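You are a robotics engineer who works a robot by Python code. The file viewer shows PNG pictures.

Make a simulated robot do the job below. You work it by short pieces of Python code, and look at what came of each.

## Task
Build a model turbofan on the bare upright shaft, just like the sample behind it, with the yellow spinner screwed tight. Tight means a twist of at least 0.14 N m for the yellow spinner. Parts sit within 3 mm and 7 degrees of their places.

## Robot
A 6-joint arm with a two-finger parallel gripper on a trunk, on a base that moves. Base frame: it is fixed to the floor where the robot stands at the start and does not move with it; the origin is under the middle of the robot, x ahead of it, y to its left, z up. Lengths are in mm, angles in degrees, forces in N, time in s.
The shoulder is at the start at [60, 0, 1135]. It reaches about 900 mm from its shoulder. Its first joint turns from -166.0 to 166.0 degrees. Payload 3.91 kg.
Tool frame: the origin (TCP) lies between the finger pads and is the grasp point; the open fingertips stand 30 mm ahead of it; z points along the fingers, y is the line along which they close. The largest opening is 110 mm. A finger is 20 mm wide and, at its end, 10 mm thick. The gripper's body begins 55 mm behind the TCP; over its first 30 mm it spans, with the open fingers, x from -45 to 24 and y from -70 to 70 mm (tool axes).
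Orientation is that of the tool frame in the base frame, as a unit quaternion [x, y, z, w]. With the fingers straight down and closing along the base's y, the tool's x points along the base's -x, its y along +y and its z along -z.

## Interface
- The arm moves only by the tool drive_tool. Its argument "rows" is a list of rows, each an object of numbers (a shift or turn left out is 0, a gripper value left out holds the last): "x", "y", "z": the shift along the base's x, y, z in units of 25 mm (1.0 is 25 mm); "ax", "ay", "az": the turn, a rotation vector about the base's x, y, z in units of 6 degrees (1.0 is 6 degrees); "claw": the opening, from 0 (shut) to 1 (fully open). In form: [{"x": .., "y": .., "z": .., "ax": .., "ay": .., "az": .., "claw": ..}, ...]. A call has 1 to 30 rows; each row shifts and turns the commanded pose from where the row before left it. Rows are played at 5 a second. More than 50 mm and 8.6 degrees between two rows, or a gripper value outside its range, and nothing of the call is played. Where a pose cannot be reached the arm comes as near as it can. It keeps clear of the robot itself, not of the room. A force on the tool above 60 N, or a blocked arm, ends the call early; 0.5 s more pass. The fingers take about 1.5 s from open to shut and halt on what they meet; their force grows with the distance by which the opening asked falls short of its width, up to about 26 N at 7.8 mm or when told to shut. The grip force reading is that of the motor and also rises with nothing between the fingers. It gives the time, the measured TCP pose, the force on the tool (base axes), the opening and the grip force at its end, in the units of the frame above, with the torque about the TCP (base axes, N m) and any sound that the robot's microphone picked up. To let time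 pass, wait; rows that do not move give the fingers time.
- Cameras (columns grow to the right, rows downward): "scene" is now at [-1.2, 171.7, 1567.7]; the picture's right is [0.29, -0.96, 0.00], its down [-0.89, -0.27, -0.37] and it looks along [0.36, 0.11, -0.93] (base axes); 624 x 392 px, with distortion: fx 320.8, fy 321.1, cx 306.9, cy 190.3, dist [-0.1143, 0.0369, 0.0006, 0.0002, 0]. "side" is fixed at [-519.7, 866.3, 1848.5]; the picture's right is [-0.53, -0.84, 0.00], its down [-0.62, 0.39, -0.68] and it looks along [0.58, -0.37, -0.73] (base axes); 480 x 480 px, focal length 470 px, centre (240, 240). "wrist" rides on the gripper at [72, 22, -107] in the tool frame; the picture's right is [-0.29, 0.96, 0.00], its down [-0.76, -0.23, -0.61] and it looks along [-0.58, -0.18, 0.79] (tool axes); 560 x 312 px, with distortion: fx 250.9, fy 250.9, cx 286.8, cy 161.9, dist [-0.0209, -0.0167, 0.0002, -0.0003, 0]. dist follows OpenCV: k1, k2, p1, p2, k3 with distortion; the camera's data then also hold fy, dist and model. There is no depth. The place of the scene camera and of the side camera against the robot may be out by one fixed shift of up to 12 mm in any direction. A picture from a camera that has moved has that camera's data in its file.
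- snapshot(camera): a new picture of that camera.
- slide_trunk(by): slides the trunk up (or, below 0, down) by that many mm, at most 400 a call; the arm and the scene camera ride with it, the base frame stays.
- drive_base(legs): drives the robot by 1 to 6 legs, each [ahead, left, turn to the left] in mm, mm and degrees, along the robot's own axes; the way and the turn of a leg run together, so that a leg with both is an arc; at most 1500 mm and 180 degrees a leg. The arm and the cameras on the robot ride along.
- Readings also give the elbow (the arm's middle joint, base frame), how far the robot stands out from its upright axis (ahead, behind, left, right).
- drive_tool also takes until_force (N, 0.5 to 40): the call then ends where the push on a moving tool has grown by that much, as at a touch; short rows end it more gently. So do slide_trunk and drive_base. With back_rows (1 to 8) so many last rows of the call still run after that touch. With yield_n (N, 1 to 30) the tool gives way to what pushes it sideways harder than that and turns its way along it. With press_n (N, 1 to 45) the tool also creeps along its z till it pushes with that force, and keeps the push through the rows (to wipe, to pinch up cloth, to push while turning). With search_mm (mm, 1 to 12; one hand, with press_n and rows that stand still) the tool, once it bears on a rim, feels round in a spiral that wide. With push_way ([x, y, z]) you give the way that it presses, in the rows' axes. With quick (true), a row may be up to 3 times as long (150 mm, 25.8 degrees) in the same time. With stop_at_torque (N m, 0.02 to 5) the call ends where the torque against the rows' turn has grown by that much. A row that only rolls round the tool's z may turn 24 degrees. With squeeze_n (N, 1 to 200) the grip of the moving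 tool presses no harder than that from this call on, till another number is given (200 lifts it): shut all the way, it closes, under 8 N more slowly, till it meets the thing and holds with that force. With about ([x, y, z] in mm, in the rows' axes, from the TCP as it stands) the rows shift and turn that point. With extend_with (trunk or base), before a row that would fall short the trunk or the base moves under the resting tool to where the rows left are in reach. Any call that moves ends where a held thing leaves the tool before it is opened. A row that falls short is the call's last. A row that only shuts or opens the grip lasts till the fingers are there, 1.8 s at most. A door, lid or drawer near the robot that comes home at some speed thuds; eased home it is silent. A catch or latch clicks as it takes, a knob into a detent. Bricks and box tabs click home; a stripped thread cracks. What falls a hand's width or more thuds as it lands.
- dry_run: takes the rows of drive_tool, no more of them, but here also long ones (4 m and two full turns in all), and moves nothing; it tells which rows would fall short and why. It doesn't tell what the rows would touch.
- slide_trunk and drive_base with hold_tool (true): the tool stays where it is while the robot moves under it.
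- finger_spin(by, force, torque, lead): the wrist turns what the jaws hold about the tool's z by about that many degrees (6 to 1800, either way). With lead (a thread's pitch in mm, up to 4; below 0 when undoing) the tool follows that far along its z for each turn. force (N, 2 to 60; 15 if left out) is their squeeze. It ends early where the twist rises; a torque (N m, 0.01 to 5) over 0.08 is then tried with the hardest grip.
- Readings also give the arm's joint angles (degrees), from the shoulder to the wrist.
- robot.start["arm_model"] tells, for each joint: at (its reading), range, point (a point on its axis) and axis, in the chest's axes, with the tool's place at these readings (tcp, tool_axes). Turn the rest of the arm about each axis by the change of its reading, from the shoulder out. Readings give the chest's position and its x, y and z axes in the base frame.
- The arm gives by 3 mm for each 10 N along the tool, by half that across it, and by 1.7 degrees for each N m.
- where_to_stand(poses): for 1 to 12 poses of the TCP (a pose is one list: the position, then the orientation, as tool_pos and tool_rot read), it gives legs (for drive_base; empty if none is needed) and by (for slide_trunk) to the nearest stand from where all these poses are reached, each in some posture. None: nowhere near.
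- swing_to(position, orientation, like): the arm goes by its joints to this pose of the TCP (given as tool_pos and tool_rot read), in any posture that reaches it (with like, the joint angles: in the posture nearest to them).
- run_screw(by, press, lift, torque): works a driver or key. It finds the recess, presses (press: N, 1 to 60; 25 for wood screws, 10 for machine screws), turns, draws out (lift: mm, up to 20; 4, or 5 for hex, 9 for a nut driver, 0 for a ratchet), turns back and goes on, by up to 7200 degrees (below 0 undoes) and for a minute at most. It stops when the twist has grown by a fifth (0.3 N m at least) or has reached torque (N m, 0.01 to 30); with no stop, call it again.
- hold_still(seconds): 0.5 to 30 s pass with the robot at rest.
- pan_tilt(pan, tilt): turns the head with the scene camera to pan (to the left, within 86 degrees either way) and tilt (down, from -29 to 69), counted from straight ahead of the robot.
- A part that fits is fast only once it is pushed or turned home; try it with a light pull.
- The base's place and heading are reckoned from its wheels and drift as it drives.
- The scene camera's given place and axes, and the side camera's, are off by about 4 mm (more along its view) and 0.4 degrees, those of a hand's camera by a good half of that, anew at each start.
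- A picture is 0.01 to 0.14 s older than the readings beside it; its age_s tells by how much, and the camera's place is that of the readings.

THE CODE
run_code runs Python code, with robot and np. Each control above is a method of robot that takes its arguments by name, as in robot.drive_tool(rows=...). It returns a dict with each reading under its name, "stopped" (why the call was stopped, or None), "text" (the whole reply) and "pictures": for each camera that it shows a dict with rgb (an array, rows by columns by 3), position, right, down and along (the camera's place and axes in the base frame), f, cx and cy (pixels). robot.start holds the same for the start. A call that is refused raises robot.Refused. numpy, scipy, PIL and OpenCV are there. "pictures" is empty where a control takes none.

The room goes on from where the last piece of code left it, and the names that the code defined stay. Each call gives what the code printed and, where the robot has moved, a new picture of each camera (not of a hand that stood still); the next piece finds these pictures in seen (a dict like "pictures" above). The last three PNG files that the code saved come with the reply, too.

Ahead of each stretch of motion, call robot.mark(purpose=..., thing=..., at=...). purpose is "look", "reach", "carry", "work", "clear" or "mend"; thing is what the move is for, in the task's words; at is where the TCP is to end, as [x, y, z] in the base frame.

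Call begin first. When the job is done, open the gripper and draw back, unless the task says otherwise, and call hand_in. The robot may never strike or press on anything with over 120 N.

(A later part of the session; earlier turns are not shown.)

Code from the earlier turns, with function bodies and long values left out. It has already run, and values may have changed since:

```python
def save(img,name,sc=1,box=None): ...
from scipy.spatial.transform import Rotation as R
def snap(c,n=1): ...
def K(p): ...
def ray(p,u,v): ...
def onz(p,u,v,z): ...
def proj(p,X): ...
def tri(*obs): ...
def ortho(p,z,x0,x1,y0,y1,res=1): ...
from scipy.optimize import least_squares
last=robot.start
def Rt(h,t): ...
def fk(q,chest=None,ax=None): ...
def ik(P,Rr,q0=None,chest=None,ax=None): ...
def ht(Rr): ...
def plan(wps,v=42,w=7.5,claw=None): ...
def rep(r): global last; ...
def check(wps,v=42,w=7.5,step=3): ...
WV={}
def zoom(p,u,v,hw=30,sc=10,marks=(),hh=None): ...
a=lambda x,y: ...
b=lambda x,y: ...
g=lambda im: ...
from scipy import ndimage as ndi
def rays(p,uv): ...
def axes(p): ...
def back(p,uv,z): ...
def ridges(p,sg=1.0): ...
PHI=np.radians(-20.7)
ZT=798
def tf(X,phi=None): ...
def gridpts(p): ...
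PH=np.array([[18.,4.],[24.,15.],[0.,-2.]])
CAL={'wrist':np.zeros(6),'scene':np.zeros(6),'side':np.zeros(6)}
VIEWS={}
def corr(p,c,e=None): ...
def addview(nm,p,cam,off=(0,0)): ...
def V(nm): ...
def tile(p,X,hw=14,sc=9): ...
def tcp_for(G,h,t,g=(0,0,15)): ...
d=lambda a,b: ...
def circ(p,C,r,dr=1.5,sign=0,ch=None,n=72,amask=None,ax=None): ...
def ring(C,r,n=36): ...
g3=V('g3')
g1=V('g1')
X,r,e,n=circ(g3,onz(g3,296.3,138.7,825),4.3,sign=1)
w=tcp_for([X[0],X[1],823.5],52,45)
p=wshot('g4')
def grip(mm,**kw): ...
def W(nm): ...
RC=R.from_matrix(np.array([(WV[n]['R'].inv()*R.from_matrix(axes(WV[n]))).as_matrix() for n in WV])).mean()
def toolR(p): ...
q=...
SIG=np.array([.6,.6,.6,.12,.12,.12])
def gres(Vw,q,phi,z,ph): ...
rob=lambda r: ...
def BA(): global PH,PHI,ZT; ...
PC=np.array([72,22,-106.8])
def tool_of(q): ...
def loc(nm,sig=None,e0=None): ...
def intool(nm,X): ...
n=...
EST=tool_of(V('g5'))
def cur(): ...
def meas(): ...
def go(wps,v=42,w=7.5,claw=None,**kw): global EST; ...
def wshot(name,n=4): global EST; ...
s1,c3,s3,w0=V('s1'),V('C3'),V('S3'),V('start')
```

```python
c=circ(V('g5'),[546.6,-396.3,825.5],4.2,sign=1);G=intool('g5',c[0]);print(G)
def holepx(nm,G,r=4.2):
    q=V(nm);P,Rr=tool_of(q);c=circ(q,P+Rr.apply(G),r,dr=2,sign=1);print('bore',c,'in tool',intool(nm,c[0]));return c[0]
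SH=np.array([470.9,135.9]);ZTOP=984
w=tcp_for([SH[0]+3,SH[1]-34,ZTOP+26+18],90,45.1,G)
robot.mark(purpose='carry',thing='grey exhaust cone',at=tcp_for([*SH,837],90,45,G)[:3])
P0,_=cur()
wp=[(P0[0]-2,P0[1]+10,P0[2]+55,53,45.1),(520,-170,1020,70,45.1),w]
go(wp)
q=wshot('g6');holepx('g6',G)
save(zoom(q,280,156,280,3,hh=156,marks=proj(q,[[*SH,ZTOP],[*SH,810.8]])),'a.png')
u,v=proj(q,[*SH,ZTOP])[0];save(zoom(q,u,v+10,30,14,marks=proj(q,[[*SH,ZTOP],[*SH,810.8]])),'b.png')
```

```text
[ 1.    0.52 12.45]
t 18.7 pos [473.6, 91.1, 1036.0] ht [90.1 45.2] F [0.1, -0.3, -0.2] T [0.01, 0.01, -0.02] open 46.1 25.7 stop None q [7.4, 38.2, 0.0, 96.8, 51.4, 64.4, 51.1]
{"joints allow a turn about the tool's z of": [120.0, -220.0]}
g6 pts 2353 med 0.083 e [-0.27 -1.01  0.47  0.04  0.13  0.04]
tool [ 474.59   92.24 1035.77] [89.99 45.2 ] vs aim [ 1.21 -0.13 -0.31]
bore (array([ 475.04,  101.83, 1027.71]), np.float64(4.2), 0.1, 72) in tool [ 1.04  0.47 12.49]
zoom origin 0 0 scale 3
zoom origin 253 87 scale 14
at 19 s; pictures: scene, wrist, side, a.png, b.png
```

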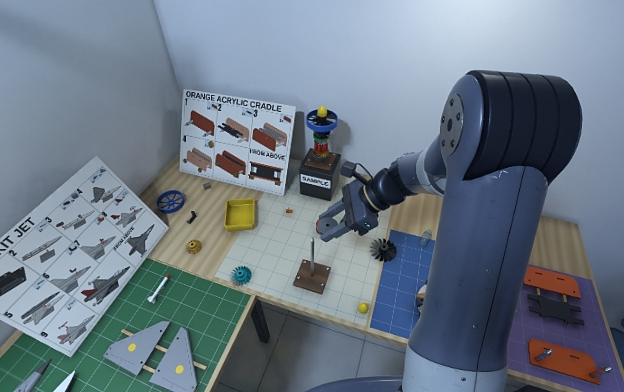

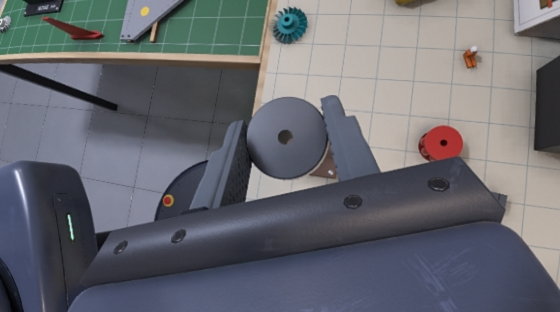

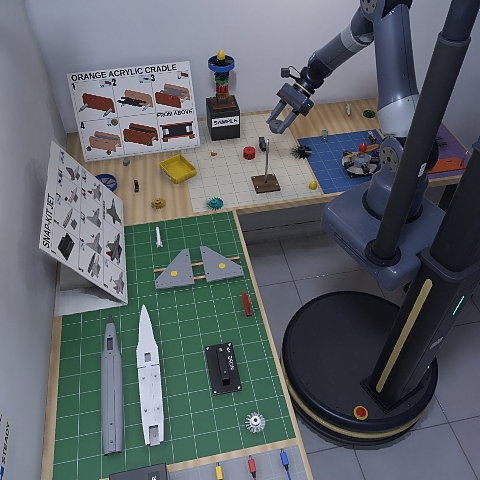

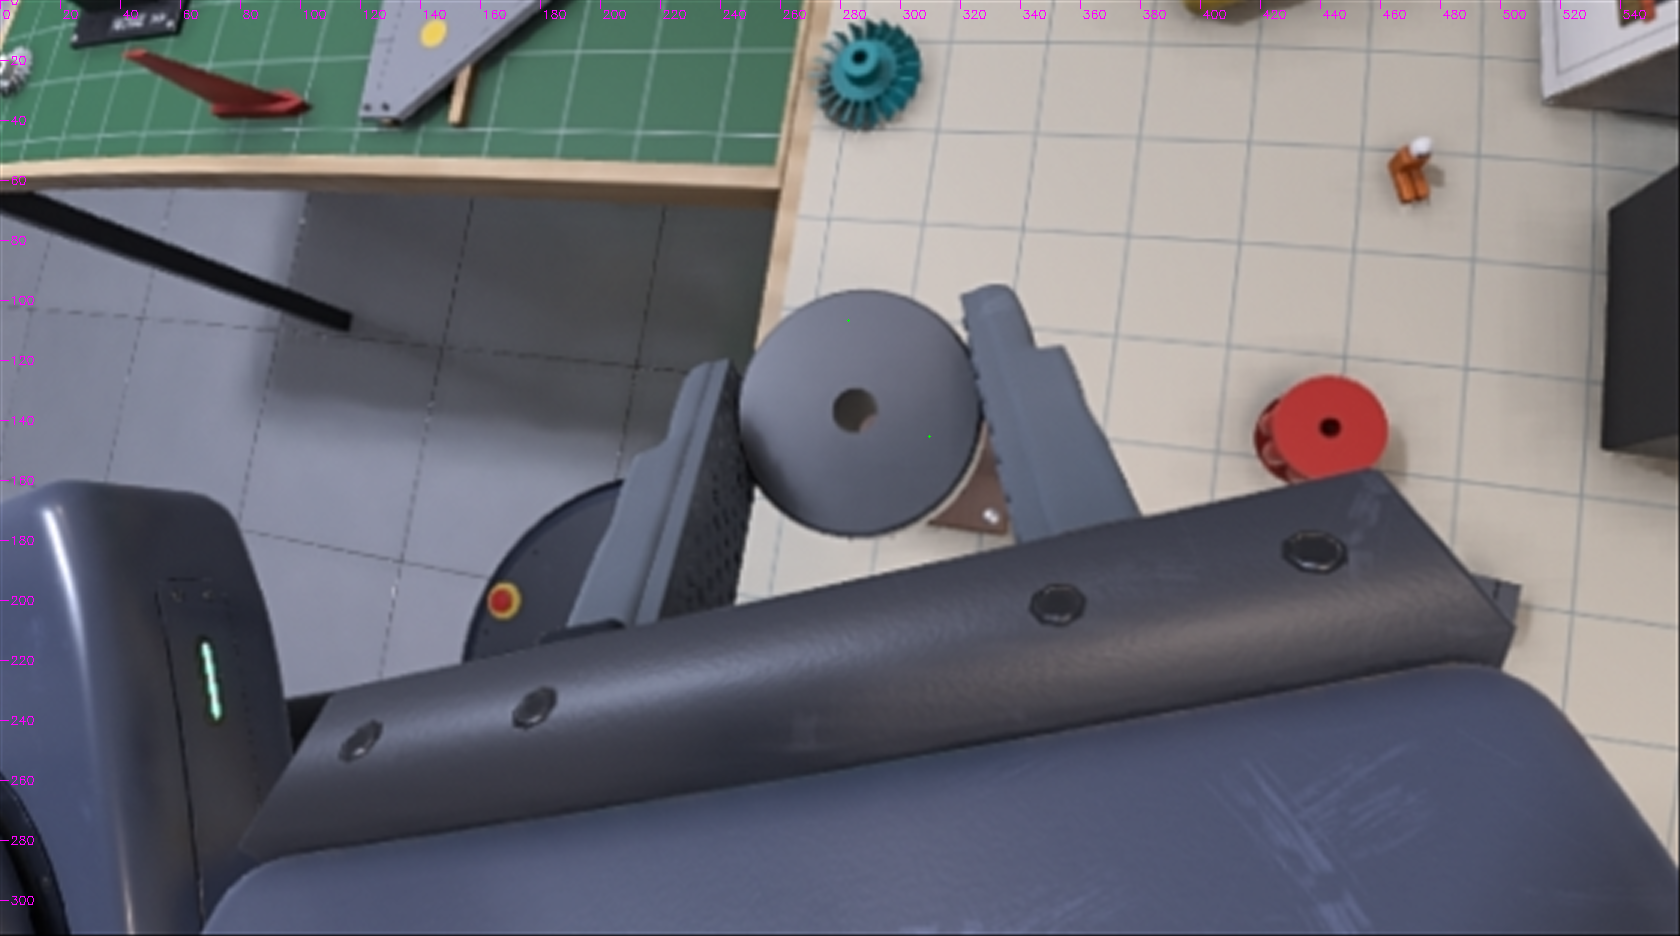

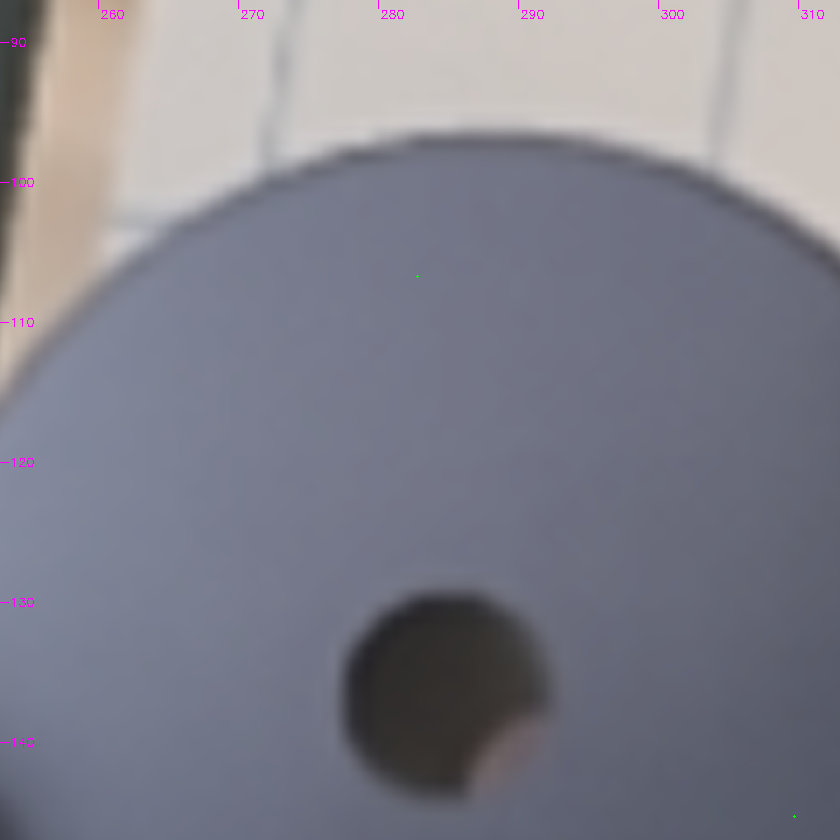

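```python
w=tcp_for([*SH,ZTOP+26+5],90,45.1,G)
go([w],v=20)
q=wshot('g7');X=holepx('g7',G)
C6=snap('scene',4);S6=snap('side',4)
u,v=proj(q,X)[0]
save(np.hstack([zoom(q,u,v,20,14,marks=proj(q,np.r_[ring(X,4.2),ring(X-[0,0,26],4.2)])),tile(corr(C6,CAL['scene']),[*SH,995],20,14),tile(corr(S6,CAL['side']),[*SH,995],20,14)]),'b.png')
```

```text
t 19.8 pos [469.4, 125.5, 1024.5] ht [90.1 45.2] F [-0.8, 0.9, -0.5] T [0.01, -0.04, 0.01] open 46.1 25.9 stop None q [2.9, 38.8, 0.0, 98.8, 54.7, 60.3, 50.9]
{"joints allow a turn about the tool's z of": [120.0, -220.0]}
g7 pts 2419 med 0.081 e [ 0.05  0.18 -0.16  0.01  0.1   0.03]
tool [ 468.74  125.77 1023.64] [90.05 45.18] vs aim [-1.64 -0.6   0.56]
bore (array([ 469.18,  135.36, 1015.58]), np.float64(4.2), 0.09, 72) in tool [ 1.04  0.47 12.48]
zoom origin 265 117 scale 14
zoom origin 292 215 scale 14
zoom origin 248 116 scale 14
at 20 s; pictures: scene, wrist, side, b.png
```

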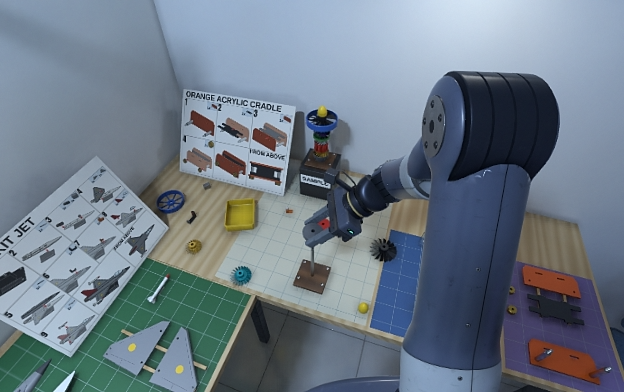

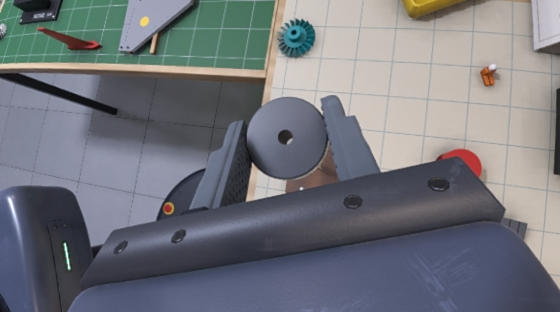

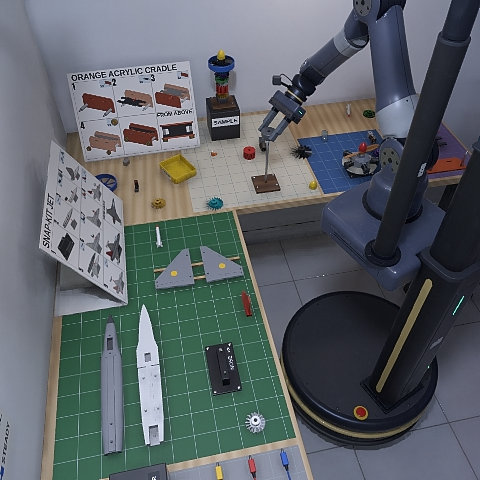

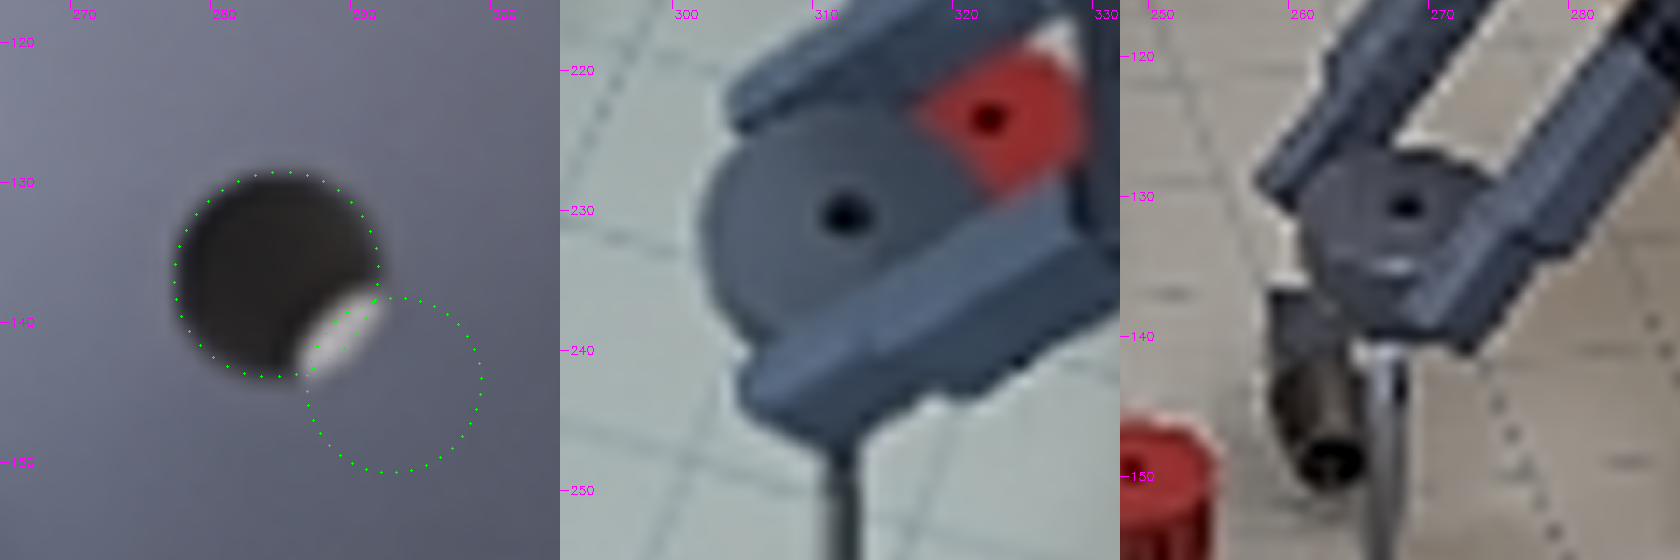

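```python
def steps(ds,claw=None,**kw):
    global EST
    rows=[dict(x=float(d[0])/25,y=float(d[1])/25,z=float(d[2])/25,**({} if claw is None else {'claw':claw/110})) for d in ds]
    r=rep(robot.drive_tool(rows=rows,**kw));EST=(EST[0]+np.sum(ds,0),EST[1])
    if r['stopped'] or np.linalg.norm(EST[0]-meas()[0])>3: EST=meas()
    return r
d=(SH-X[:2])*.85
steps([(d[0],d[1],-1.5),(0,0,-2),(0,0,-2.5),(0,0,-3),(0,0,-3)]+[(0,0,-4)]*7,until_force=5)
q=wshot('g8');X=holepx('g8',G)
u,v=proj(q,X)[0]
save(zoom(q,u,v,50,8),'b.png')
```

```text
t 22.6 pos [469.6, 126.5, 983.4] ht [90.1 45.2] F [0.5, -0.5, -0.1] T [-0.03, -0.01, -0.01] open 46.1 26.1 stop None q [2.8, 44.6, 0.0, 98.8, 57.7, 57.1, 45.4]
{"joints allow a turn about the tool's z of": [120.0, -210.0]}
g8 pts 2319 med 0.075 e [ 0.33 -0.18 -0.28  0.01  0.02 -0.02]
tool [470.41 126.18 982.64] [90.03 45.21] vs aim [ 0.21 -0.05 -1.01]
bore (array([470.92, 135.81, 974.57]), np.float64(4.36), 0.1, 64) in tool [ 1.06  0.54 12.51]
zoom origin 235 86 scale 8
at 23 s; pictures: scene, wrist, side, b.png
```

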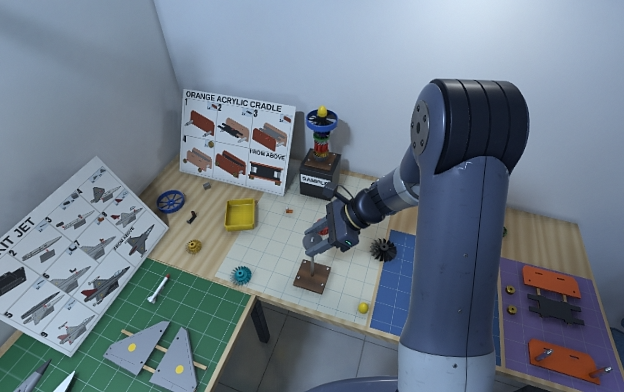

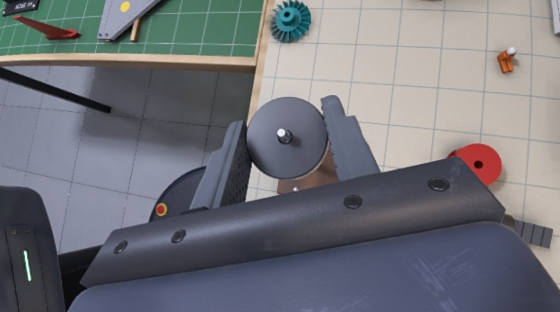

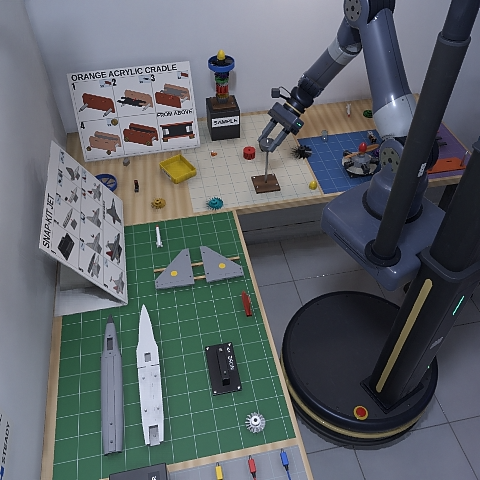

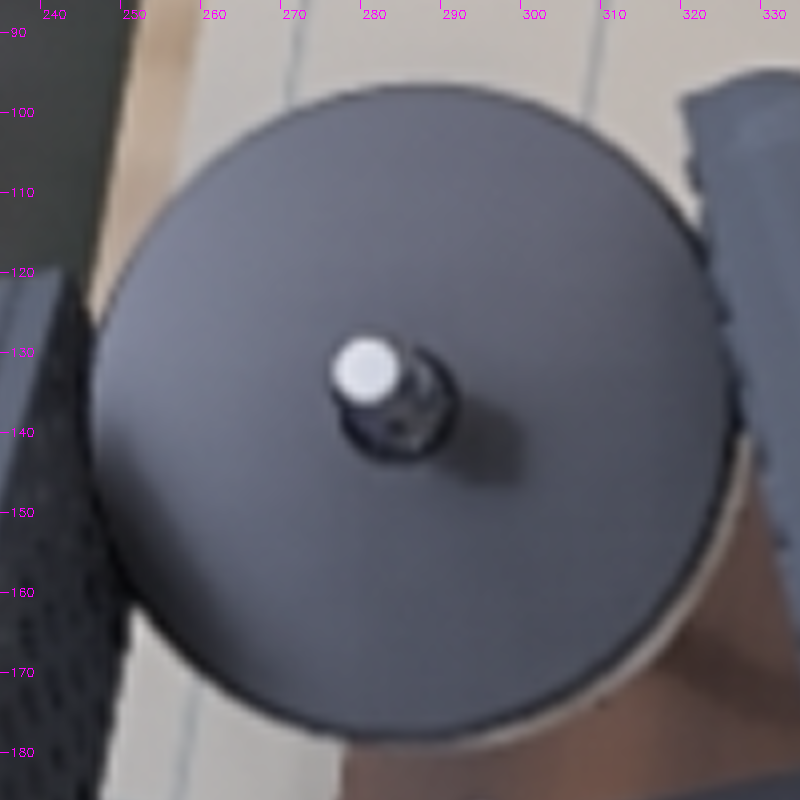

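```python
print('tip',tri((V('g8'),235+365/8,86+370/8),(V('s1'),292+227/11,100+65/11),(V('C3'),311.7,237.9),(V('S3'),267.3,139)),circ(V('g8'),[*SH,984],2.2,dr=1,sign=-1))
steps([(0,0,-8)]+[(0,0,-16)]*6+[(0,0,-8)])
steps([(0,0,-5)]*4+[(0,0,-2)]*5,until_force=4)
q=wshot('g9');print('top of cone',EST[0]+EST[1].apply(G))
save(q['rgb'],'a.png',2.5)
save(np.hstack([tile(corr(snap('scene',4),CAL['scene']),[*SH,900],40,8),tile(corr(snap('side',4),CAL['side']),[*SH,900],40,8)]),'b.png')
```

```text
tip (array([471. , 136.3, 984.2]), [0.2, 0.2, 0.4, 0.5]) (array([470.87, 136.12, 984.  ]), np.float64(2.13), 0.04, 72)
t 24.6 pos [470.8, 126.4, 871.9] ht [90.  45.2] F [0.3, 0.3, -0.1] T [0.02, -0.02, -0.01] open 46.1 26.5 stop None q [2.8, 61.1, 0.0, 95.5, 66.2, 50.8, 31.0]
{"joints allow a turn about the tool's z of": [140.0, -200.0]}
t 27.2 pos [470.6, 126.0, 844.6] ht [90.  45.2] F [0.6, -1.0, 0.1] T [-0.05, -0.01, 0.03] open 46.1 25.8 stop stopped in row 9: the force on the tool changed by as much as was asked; the commanded pose now lies on the row's line, as far along as the tool got q [2.7, 65.4, 0.0, 93.7, 68.2, 49.7, 27.9]
{"joints allow a turn about the tool's z of": [140.0, -200.0], 'stopped in row 9': "the force on the tool changed by as much as was asked; the commanded pose now lies on the row's line, as far along as the tool got"}
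g9 pts 1316 med 0.105 e [ 0.13 -0.41 -0.81  0.18  0.05  0.05]
tool [470.29 126.8  843.32] [90.05 45.28] vs aim [-0.31  0.8  -1.28]
top of cone [470.79141825 136.35198983 835.27447967]
zoom origin 272 217 scale 8
zoom origin 226 121 scale 8
at 27 s; pictures: scene, wrist, side, a.png, b.png
```

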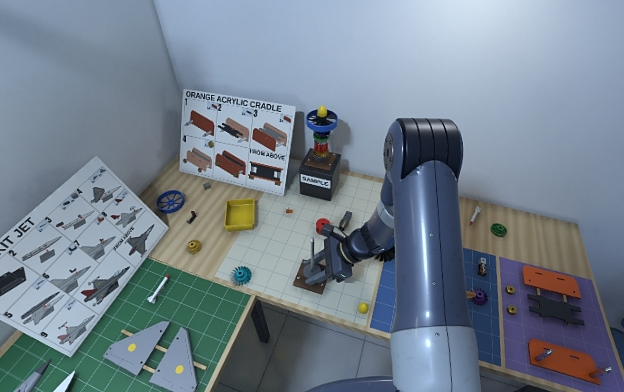

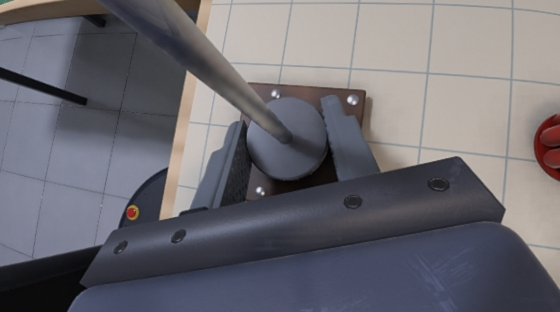

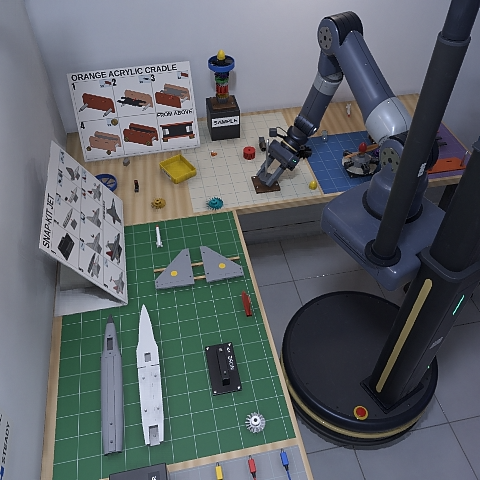

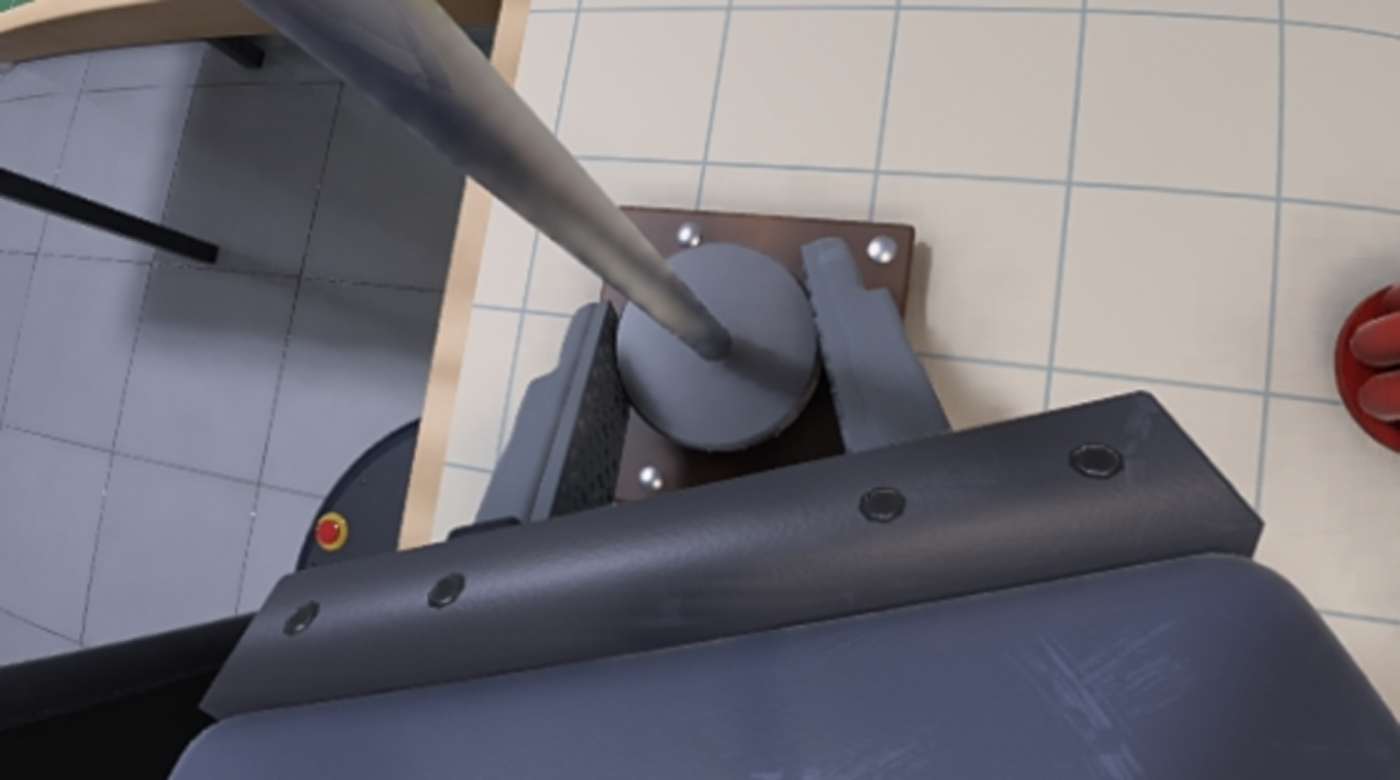

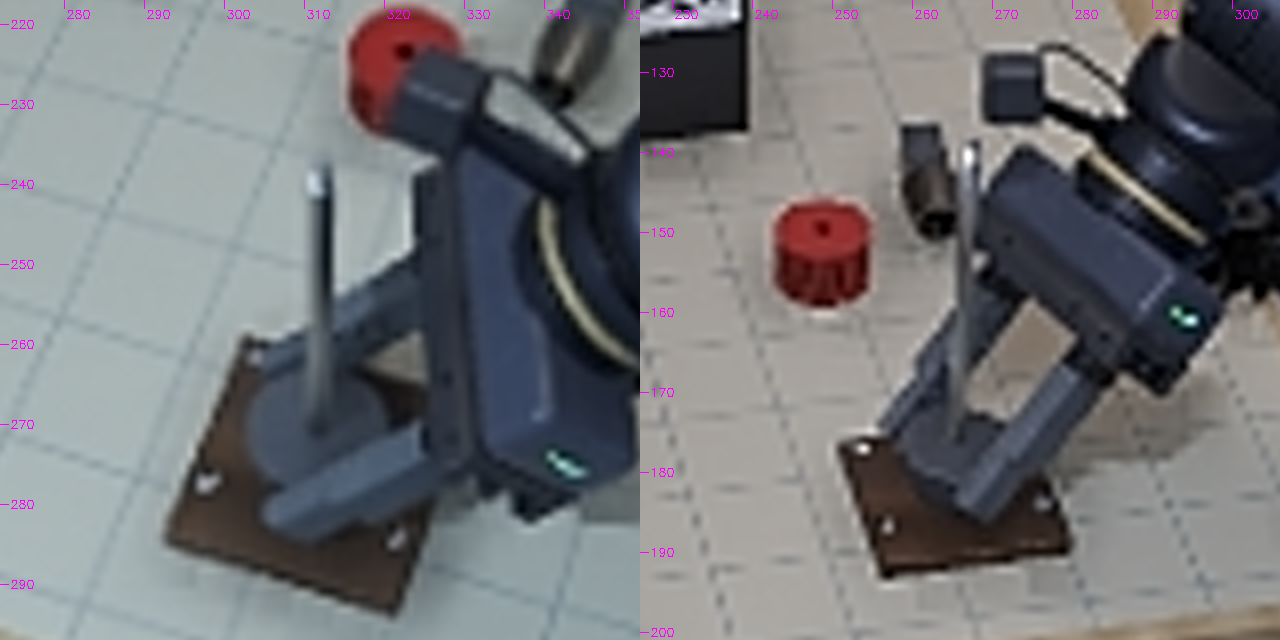

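```python
SH=np.array([470.9,136.1])
c3,s3,c1,g3,g4,g5=[V(n) for n in('C3','S3','C1','g3','g4','g5')]
GOLD,e=tri((c3,191.3,244.1),(s3,157.1,200.0));print('gold',GOLD,e)
RED,e=tri((c3,322.3,223.5),(s3,248.8,149.5),(V('g6'),1329/3,427/3));print('red',RED,e)
TEAL,e=tri((c3,239.1,272.6),(V('s1'),973/3-.33,33/3-.33),(V('g6'),859/3,57/3));print('teal',TEAL,e)
PUR,e=tri((g3,337/3,656/3),(c3,479.1,293.5),(g4,189/3,706/3));print('purple',PUR,e)
GRN,e=tri((g3,1262/3,409/3),(g4,1351/3,399/3),(s3,368.8,111.5));print('green',GRN,e,tri((g3,1262/3,409/3),(g4,1351/3,399/3)))
print('bin',[onz(c3,u/2,v/2,830).round() for u,v in((447,450),(503,447),(510,397),(454,400))])
m=np.r_[ring(PUR,9),ring([*PUR[:2],807],24),ring([*PUR[:2],807],9)]
save(np.hstack([g(zoom(g4,82,233,32,12)),g(zoom(g4,82,233,32,12,marks=proj(g4,m)))]),'a.png')
w=tcp_for(GOLD+[0,-4,55],88,45,(-4,0,24))
P0,_=cur()
wp=[(P0[0],P0[1]-12,P0[2]+60,90,45),(P0[0]+2,P0[1]-8,1005,90,45),(490,200,1050,90,45),(550,410,1000,88,45),w]
check(wp,step=1)
```

```text
gold [577.4 489.6 817.1] [0.1, 0.1]
red [634.3  96.6 827.2] [0.1, 0.2, 0.3]
teal [479.3 334.8 816.6] [0.4, 0.2, 0.3]
purple [ 388.9 -308.3  816.3] [0.2, 0.1, 0.3]
green [ 606.9 -465.   809.8] [0.6, 0.6, 1.0] (array([ 604.2, -464.4,  815.9]), [0.0, 0.0])
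bin [array([636., 398., 830.]), array([640., 312., 830.]), array([742., 310., 830.]), array([739., 402., 830.])]
zoom origin 50 201 scale 12
zoom origin 50 201 scale 12
17 rows
[470. 122. 859.  90.  45.] [ 3.1 63.2  0.  94.8 67.1 50.2 29.1] 0.0
[470. 116. 891.  90.  45.] [ 3.9 58.2  0.  96.5 63.9 51.8 32.8] 0.0
[470. 115. 931.  90.  45.] [ 4.  52.   0.  98.  60.8 53.9 37.9] 0.0
[471. 116. 972.  90.  45.] [ 3.8 46.1  0.  98.7 57.7 56.5 43.5] 0.0
[ 473.  121. 1012.   90.   45.] [ 3.1 40.7  0.  98.4 55.1 59.3 49.4] 0.0
[ 480.  152. 1036.   90.   45.] [-1.2 38.1  0.  96.7 55.2 59.3 55.4] 0.0
[ 488.  190. 1049.   90.   45.] [-6.2 37.7  0.  94.3 56.  57.9 60.6] 0.0
[ 497.  229. 1049.   90.   45.] [-11.1  39.5   0.   91.1  57.2  55.6  64.5] 0.0
[ 507.  269. 1044.   90.   45.] [-15.7  42.    0.   87.4  58.2  53.   68.2] 0.0
[ 518.  307. 1037.   89.   45.] [-19.8  45.2   0.   83.   58.7  50.6  71.9] 0.0
[ 529.  345. 1027.   89.   45.] [-23.5  48.9   0.   77.9  58.8  48.5  75.7] 0.0
[ 540.  382. 1014.   88.   45.] [-26.7  53.2   0.   72.1  58.3  46.8  79.5] 0.0
[552. 416. 996.  88.  45.] [-29.3  58.3   0.   65.4  57.5  45.7  83.1] 0.0
[562. 441. 965.  88.  45.] [-30.9  64.1   0.   59.4  57.5  44.6  84.3] 0.0
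[570. 458. 930.  88.  45.] [-32.   70.1   0.   53.9  58.   43.6  84.4] 0.0
[575. 467. 905.  88.  45.] [-32.5  74.1   0.   50.2  58.3  43.1  84.3] 0.0
[577. 471. 892.  88.  45.] [-32.7  76.2   0.   48.2  58.4  42.9  84.4] 0.0
every row is in reach
at 27 s; pictures: scene, wrist, side, a.png
```

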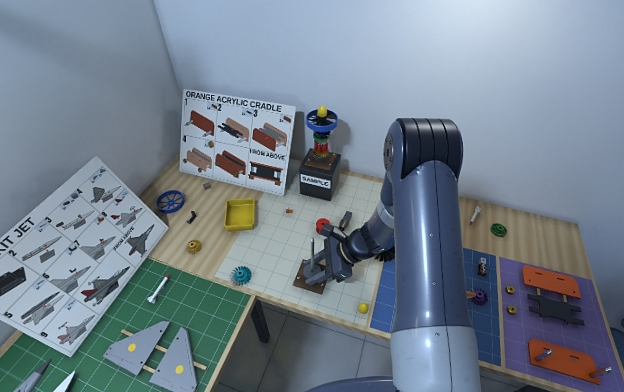

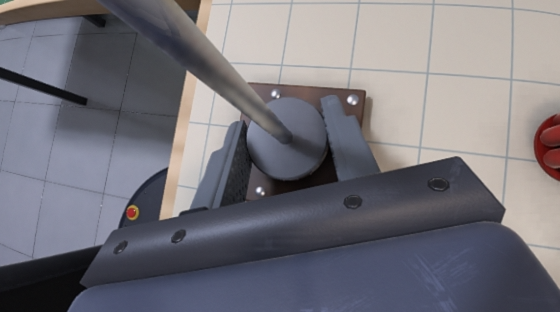

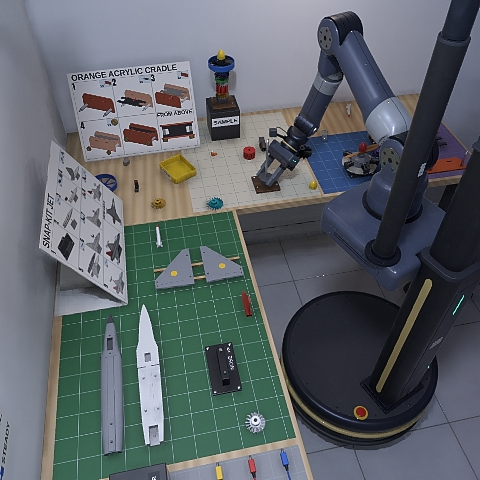

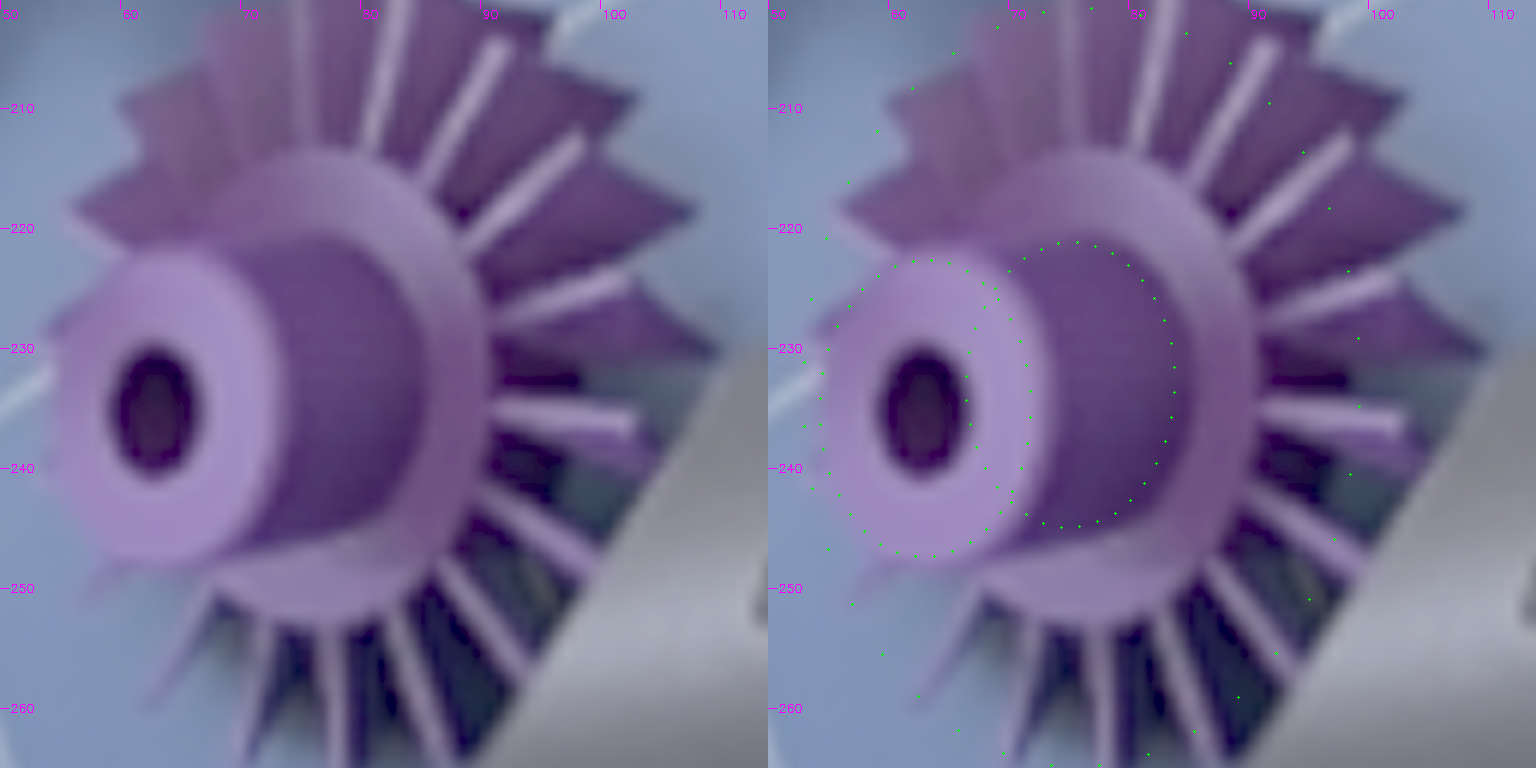

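```python
robot.mark(purpose='clear',thing='grey exhaust cone',at=[float(x) for x in P0])
grip(58)
robot.mark(purpose='reach',thing='gold turbine disc',at=tcp_for(GOLD,88,45,(-4,0,24))[:3])
go(wp)
q=wshot('o1')
save(zoom(q,280,156,280,3,hh=156,marks=proj(q,ring(GOLD,10))),'a.png')
```

```text
t 28.1 pos [470.1, 126.0, 844.2] ht [90.1 45.1] F [-0.3, -0.5, -0.7] T [0.0, -0.03, -0.02] open 58.2 0.1 stop None q [2.7, 65.5, 0.0, 93.7, 68.2, 49.7, 27.9]
{'mean force': [0.11, -0.42, 0.05], "joints allow a turn about the tool's z of": [140.0, -200.0]}
t 32.5 pos [576.8, 473.1, 893.7] ht [88.1 44.6] F [0.6, -0.4, 0.1] T [0.03, 0.04, -0.01] open 58.2 0.1 stop None q [-32.6, 75.7, 0.0, 48.4, 57.7, 43.1, 85.0]
{"joints allow a turn about the tool's z of": [80.0, -250.0]}
o1 pts 1019 med 0.069 e [-0.21 -0.86  0.03  0.09  0.06 -0.01]
tool [576.04 472.79 893.49] [88.07 44.51] vs aim [-0.87  1.33  1.59]
zoom origin 0 0 scale 3
at 33 s; pictures: scene, wrist, side, a.png
```

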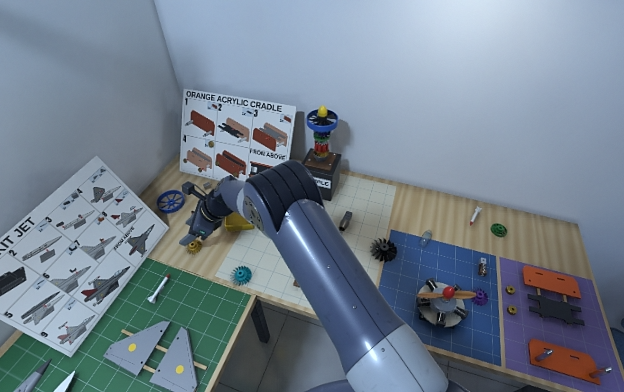

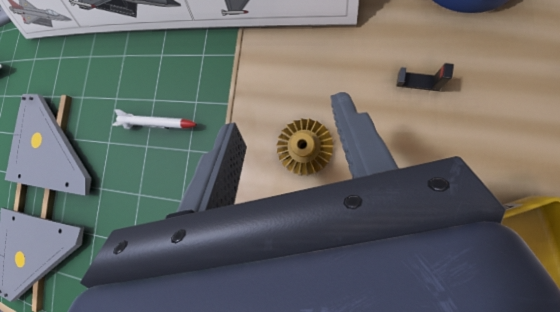

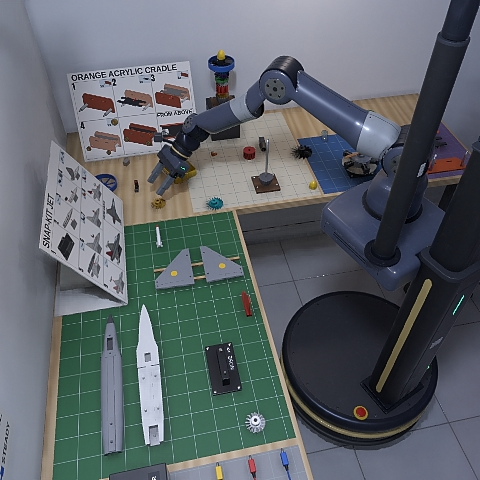

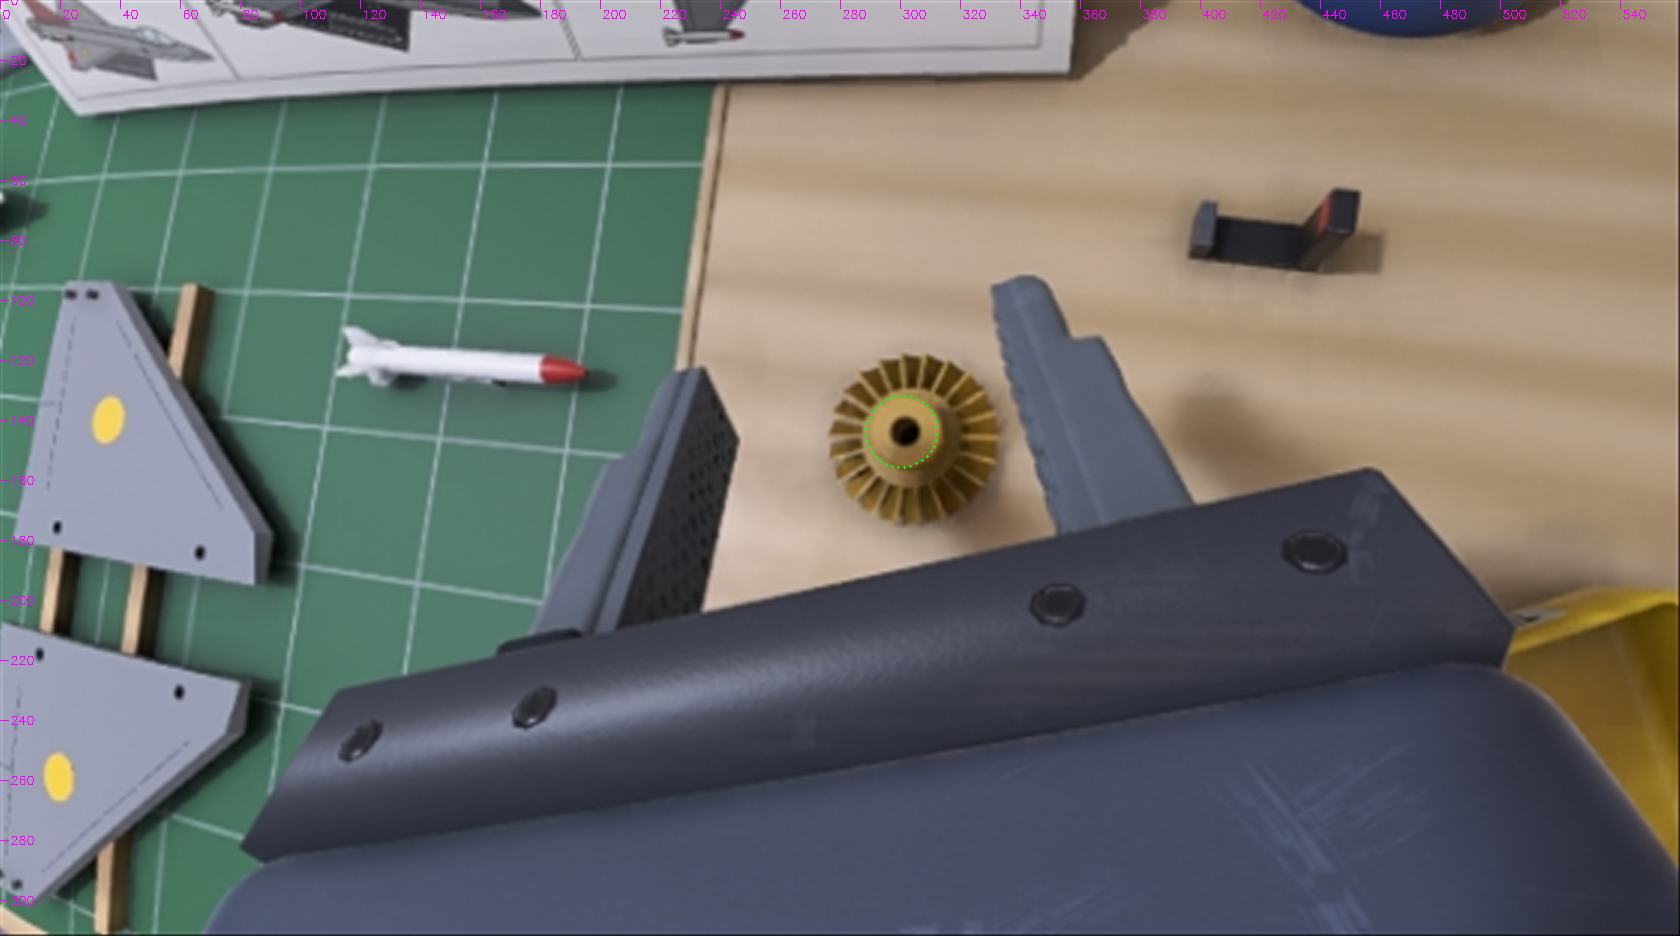

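```python
def fcorner(nm,u,v,y):
    q=V(nm);P,Rr=tool_of(q);o,r=ray(q,u,v);o=Rr.inv().apply(o-P);r=Rr.inv().apply(r);return (o+r*(y-o[1])/r[1]).round(1)
print(fcorner('start',594/3-.33,400/3-.33,-55+.5),fcorner('start',633/3-.33,465/3-.33,-55+.5),fcorner('o1',703/3,368/3,-29.1+.5),fcorner('o1',739/3,440/3,-29.1+.5))
c=circ(V('o1'),[*GOLD[:2],816.6],4.2,sign=1);print(c,circ(V('o1'),c[0],10)); GOLD=c[0]
print('bin rim',tri((V('o1'),1645/3,591/3),(V('C3'),447/2,450/2)))
GH=(-3.9,0,23.3)
w=tcp_for(GOLD,86,45,GH);print(np.round(w,1),'corner',np.array(w[:3])+Rt(86,45).apply([-10,0,30]))
go([(w[0],w[1],w[2]+12,86,45),w],v=22,claw=40)
q=wshot('o2');c=circ(q,GOLD,4.2,sign=1);print(c,intool('o2',c[0]),'corner',EST[0]+EST[1].apply([-10,0,30]))
save(zoom(q,280,156,280,3,hh=156,marks=proj(q,ring(GOLD,10))),'a.png')
```

```text
[ 10.  -54.5  28.3] [ -7.7 -54.5  28.3] [ 10.8 -28.6  26.7] [ -8.1 -28.6  27.4]
(array([578.25, 489.46, 816.6 ]), np.float64(4.1), 0.02, 72) (array([578.15, 489.17, 816.6 ]), np.float64(9.84), 0.16, 63)
bin rim (array([707.6, 409.9, 798.5]), [37.2, 37.2])
[577.3 475.8 835.8  86.   45. ] corner [578.27959517 489.88323058 807.5490332 ]
t 33.9 pos [577.9, 472.6, 835.0] ht [85.9 45.4] F [0.7, 0.8, 1.0] T [0.05, -0.01, 0.0] open 40.2 0.0 stop None q [-32.8, 82.6, 0.0, 45.5, 63.4, 39.5, 79.9]
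{"joints allow a turn about the tool's z of": [90.0, -250.0]}
o2 pts 963 med 0.068 e [-1.44  0.42 -0.03 -0.07  0.09  0.07]
tool [577.22 473.81 835.03] [85.99 45.33] vs aim [-0.08 -1.97 -0.8 ]
(array([578.47, 489.5 , 816.6 ]), np.float64(4.22), 0.07, 72) [-2.04  0.11 24.15] corner [578.29002719 488.0734489  806.82590038]
zoom origin 0 0 scale 3
at 34 s; pictures: scene, wrist, side, a.png
```

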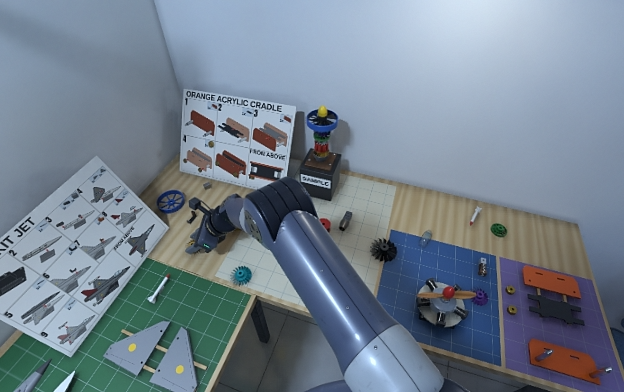

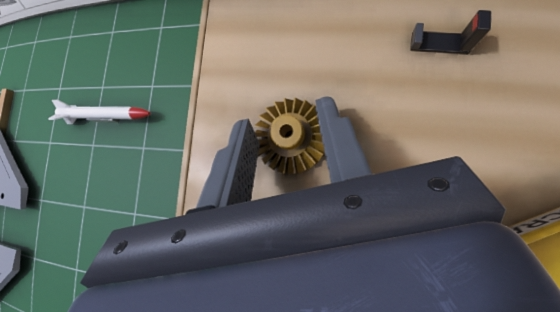

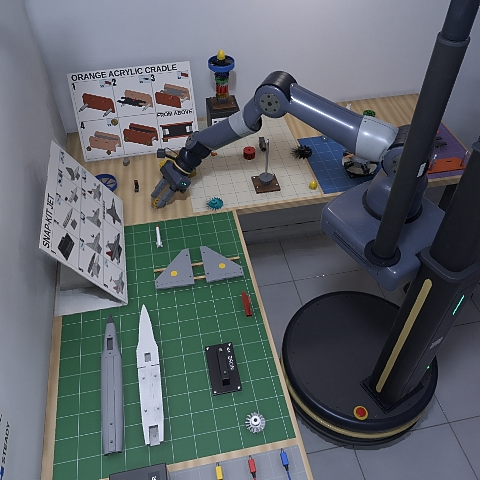

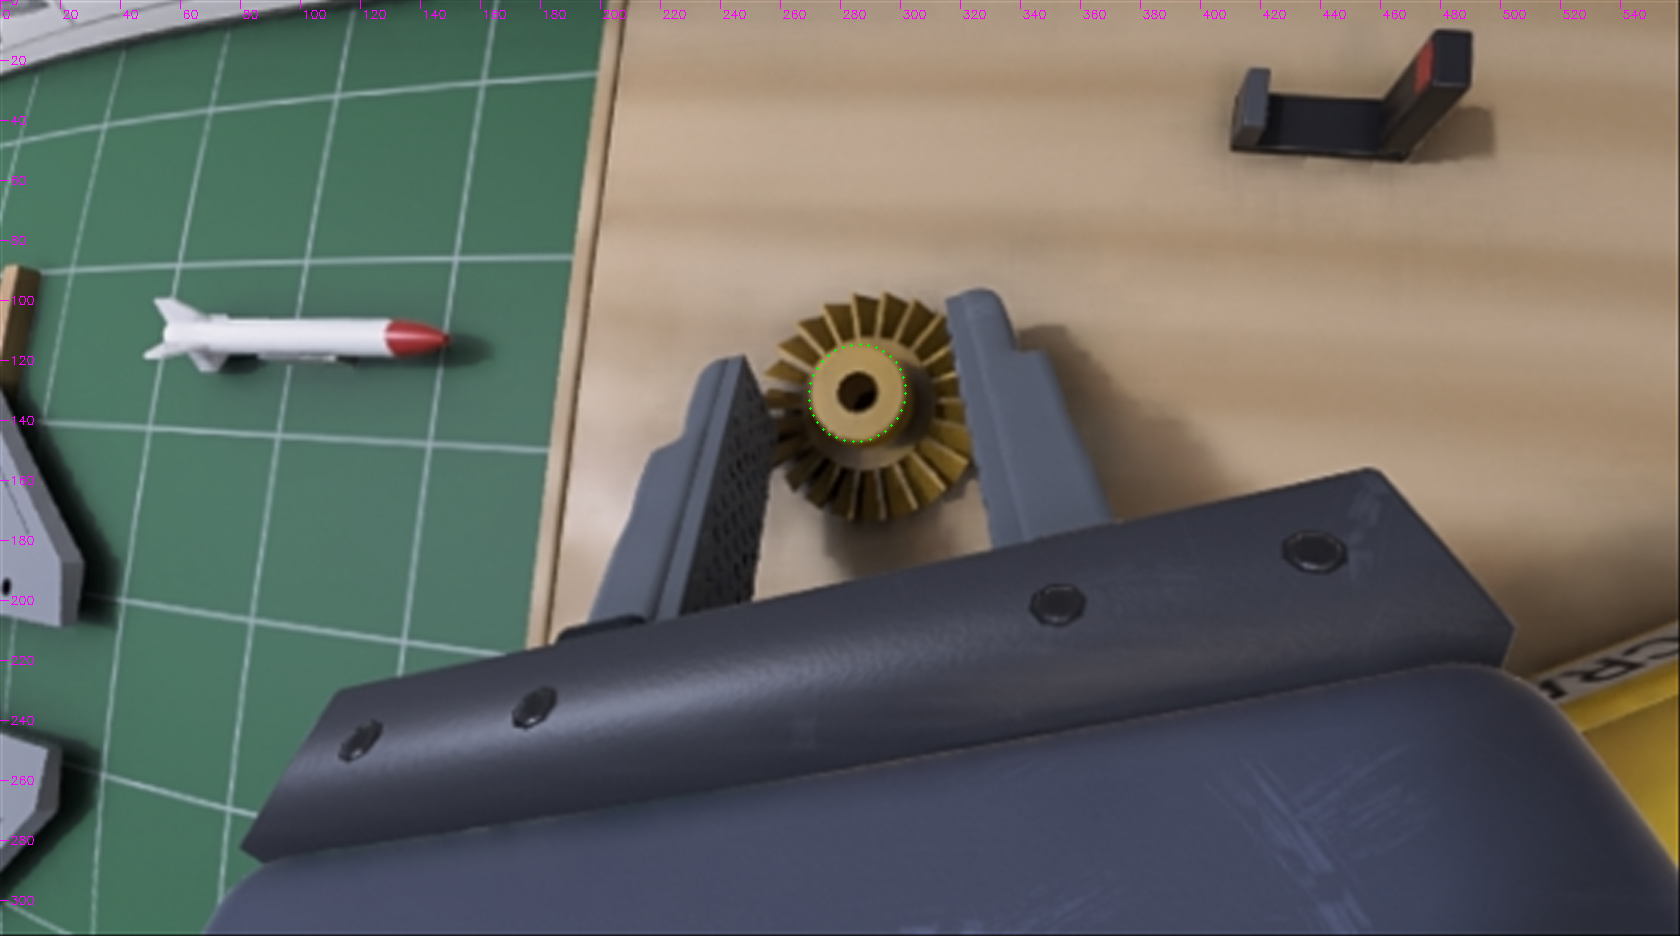

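```python
steps([(0,1.2,0.2),(0,0,0),(0,0,0),(0,0,0)],claw=0)
q=wshot('o3');c=circ(q,GOLD,4.2,sign=1);G=intool('o3',c[0]);print(c,G);TILT=ht(EST[1])[1]
save(zoom(q,286,140,100,7,hh=70),'a.png')
```

```text
t 34.8 pos [578.0, 473.6, 835.3] ht [85.9 45.4] F [-0.1, -0.3, 4.9] T [0.04, -0.01, 0.05] open 18.7 25.3 stop None q [-32.9, 82.7, 0.0, 45.4, 63.4, 39.5, 79.9]
{'mean force': [-0.65, -0.67, 3.94], "joints allow a turn about the tool's z of": [90.0, -250.0]}
o3 pts 915 med 0.071 e [-1.53  0.28 -0.03 -0.04  0.08  0.05]
tool [577.12 474.41 834.97] [85.95 45.44] vs aim [-0.09 -0.6  -0.26]
(array([578.78, 489.9 , 816.6 ]), np.float64(4.21), 0.07, 72) [-2.16  0.5  23.98]
zoom origin 186 70 scale 7
at 35 s; pictures: scene, wrist, side, a.png
```

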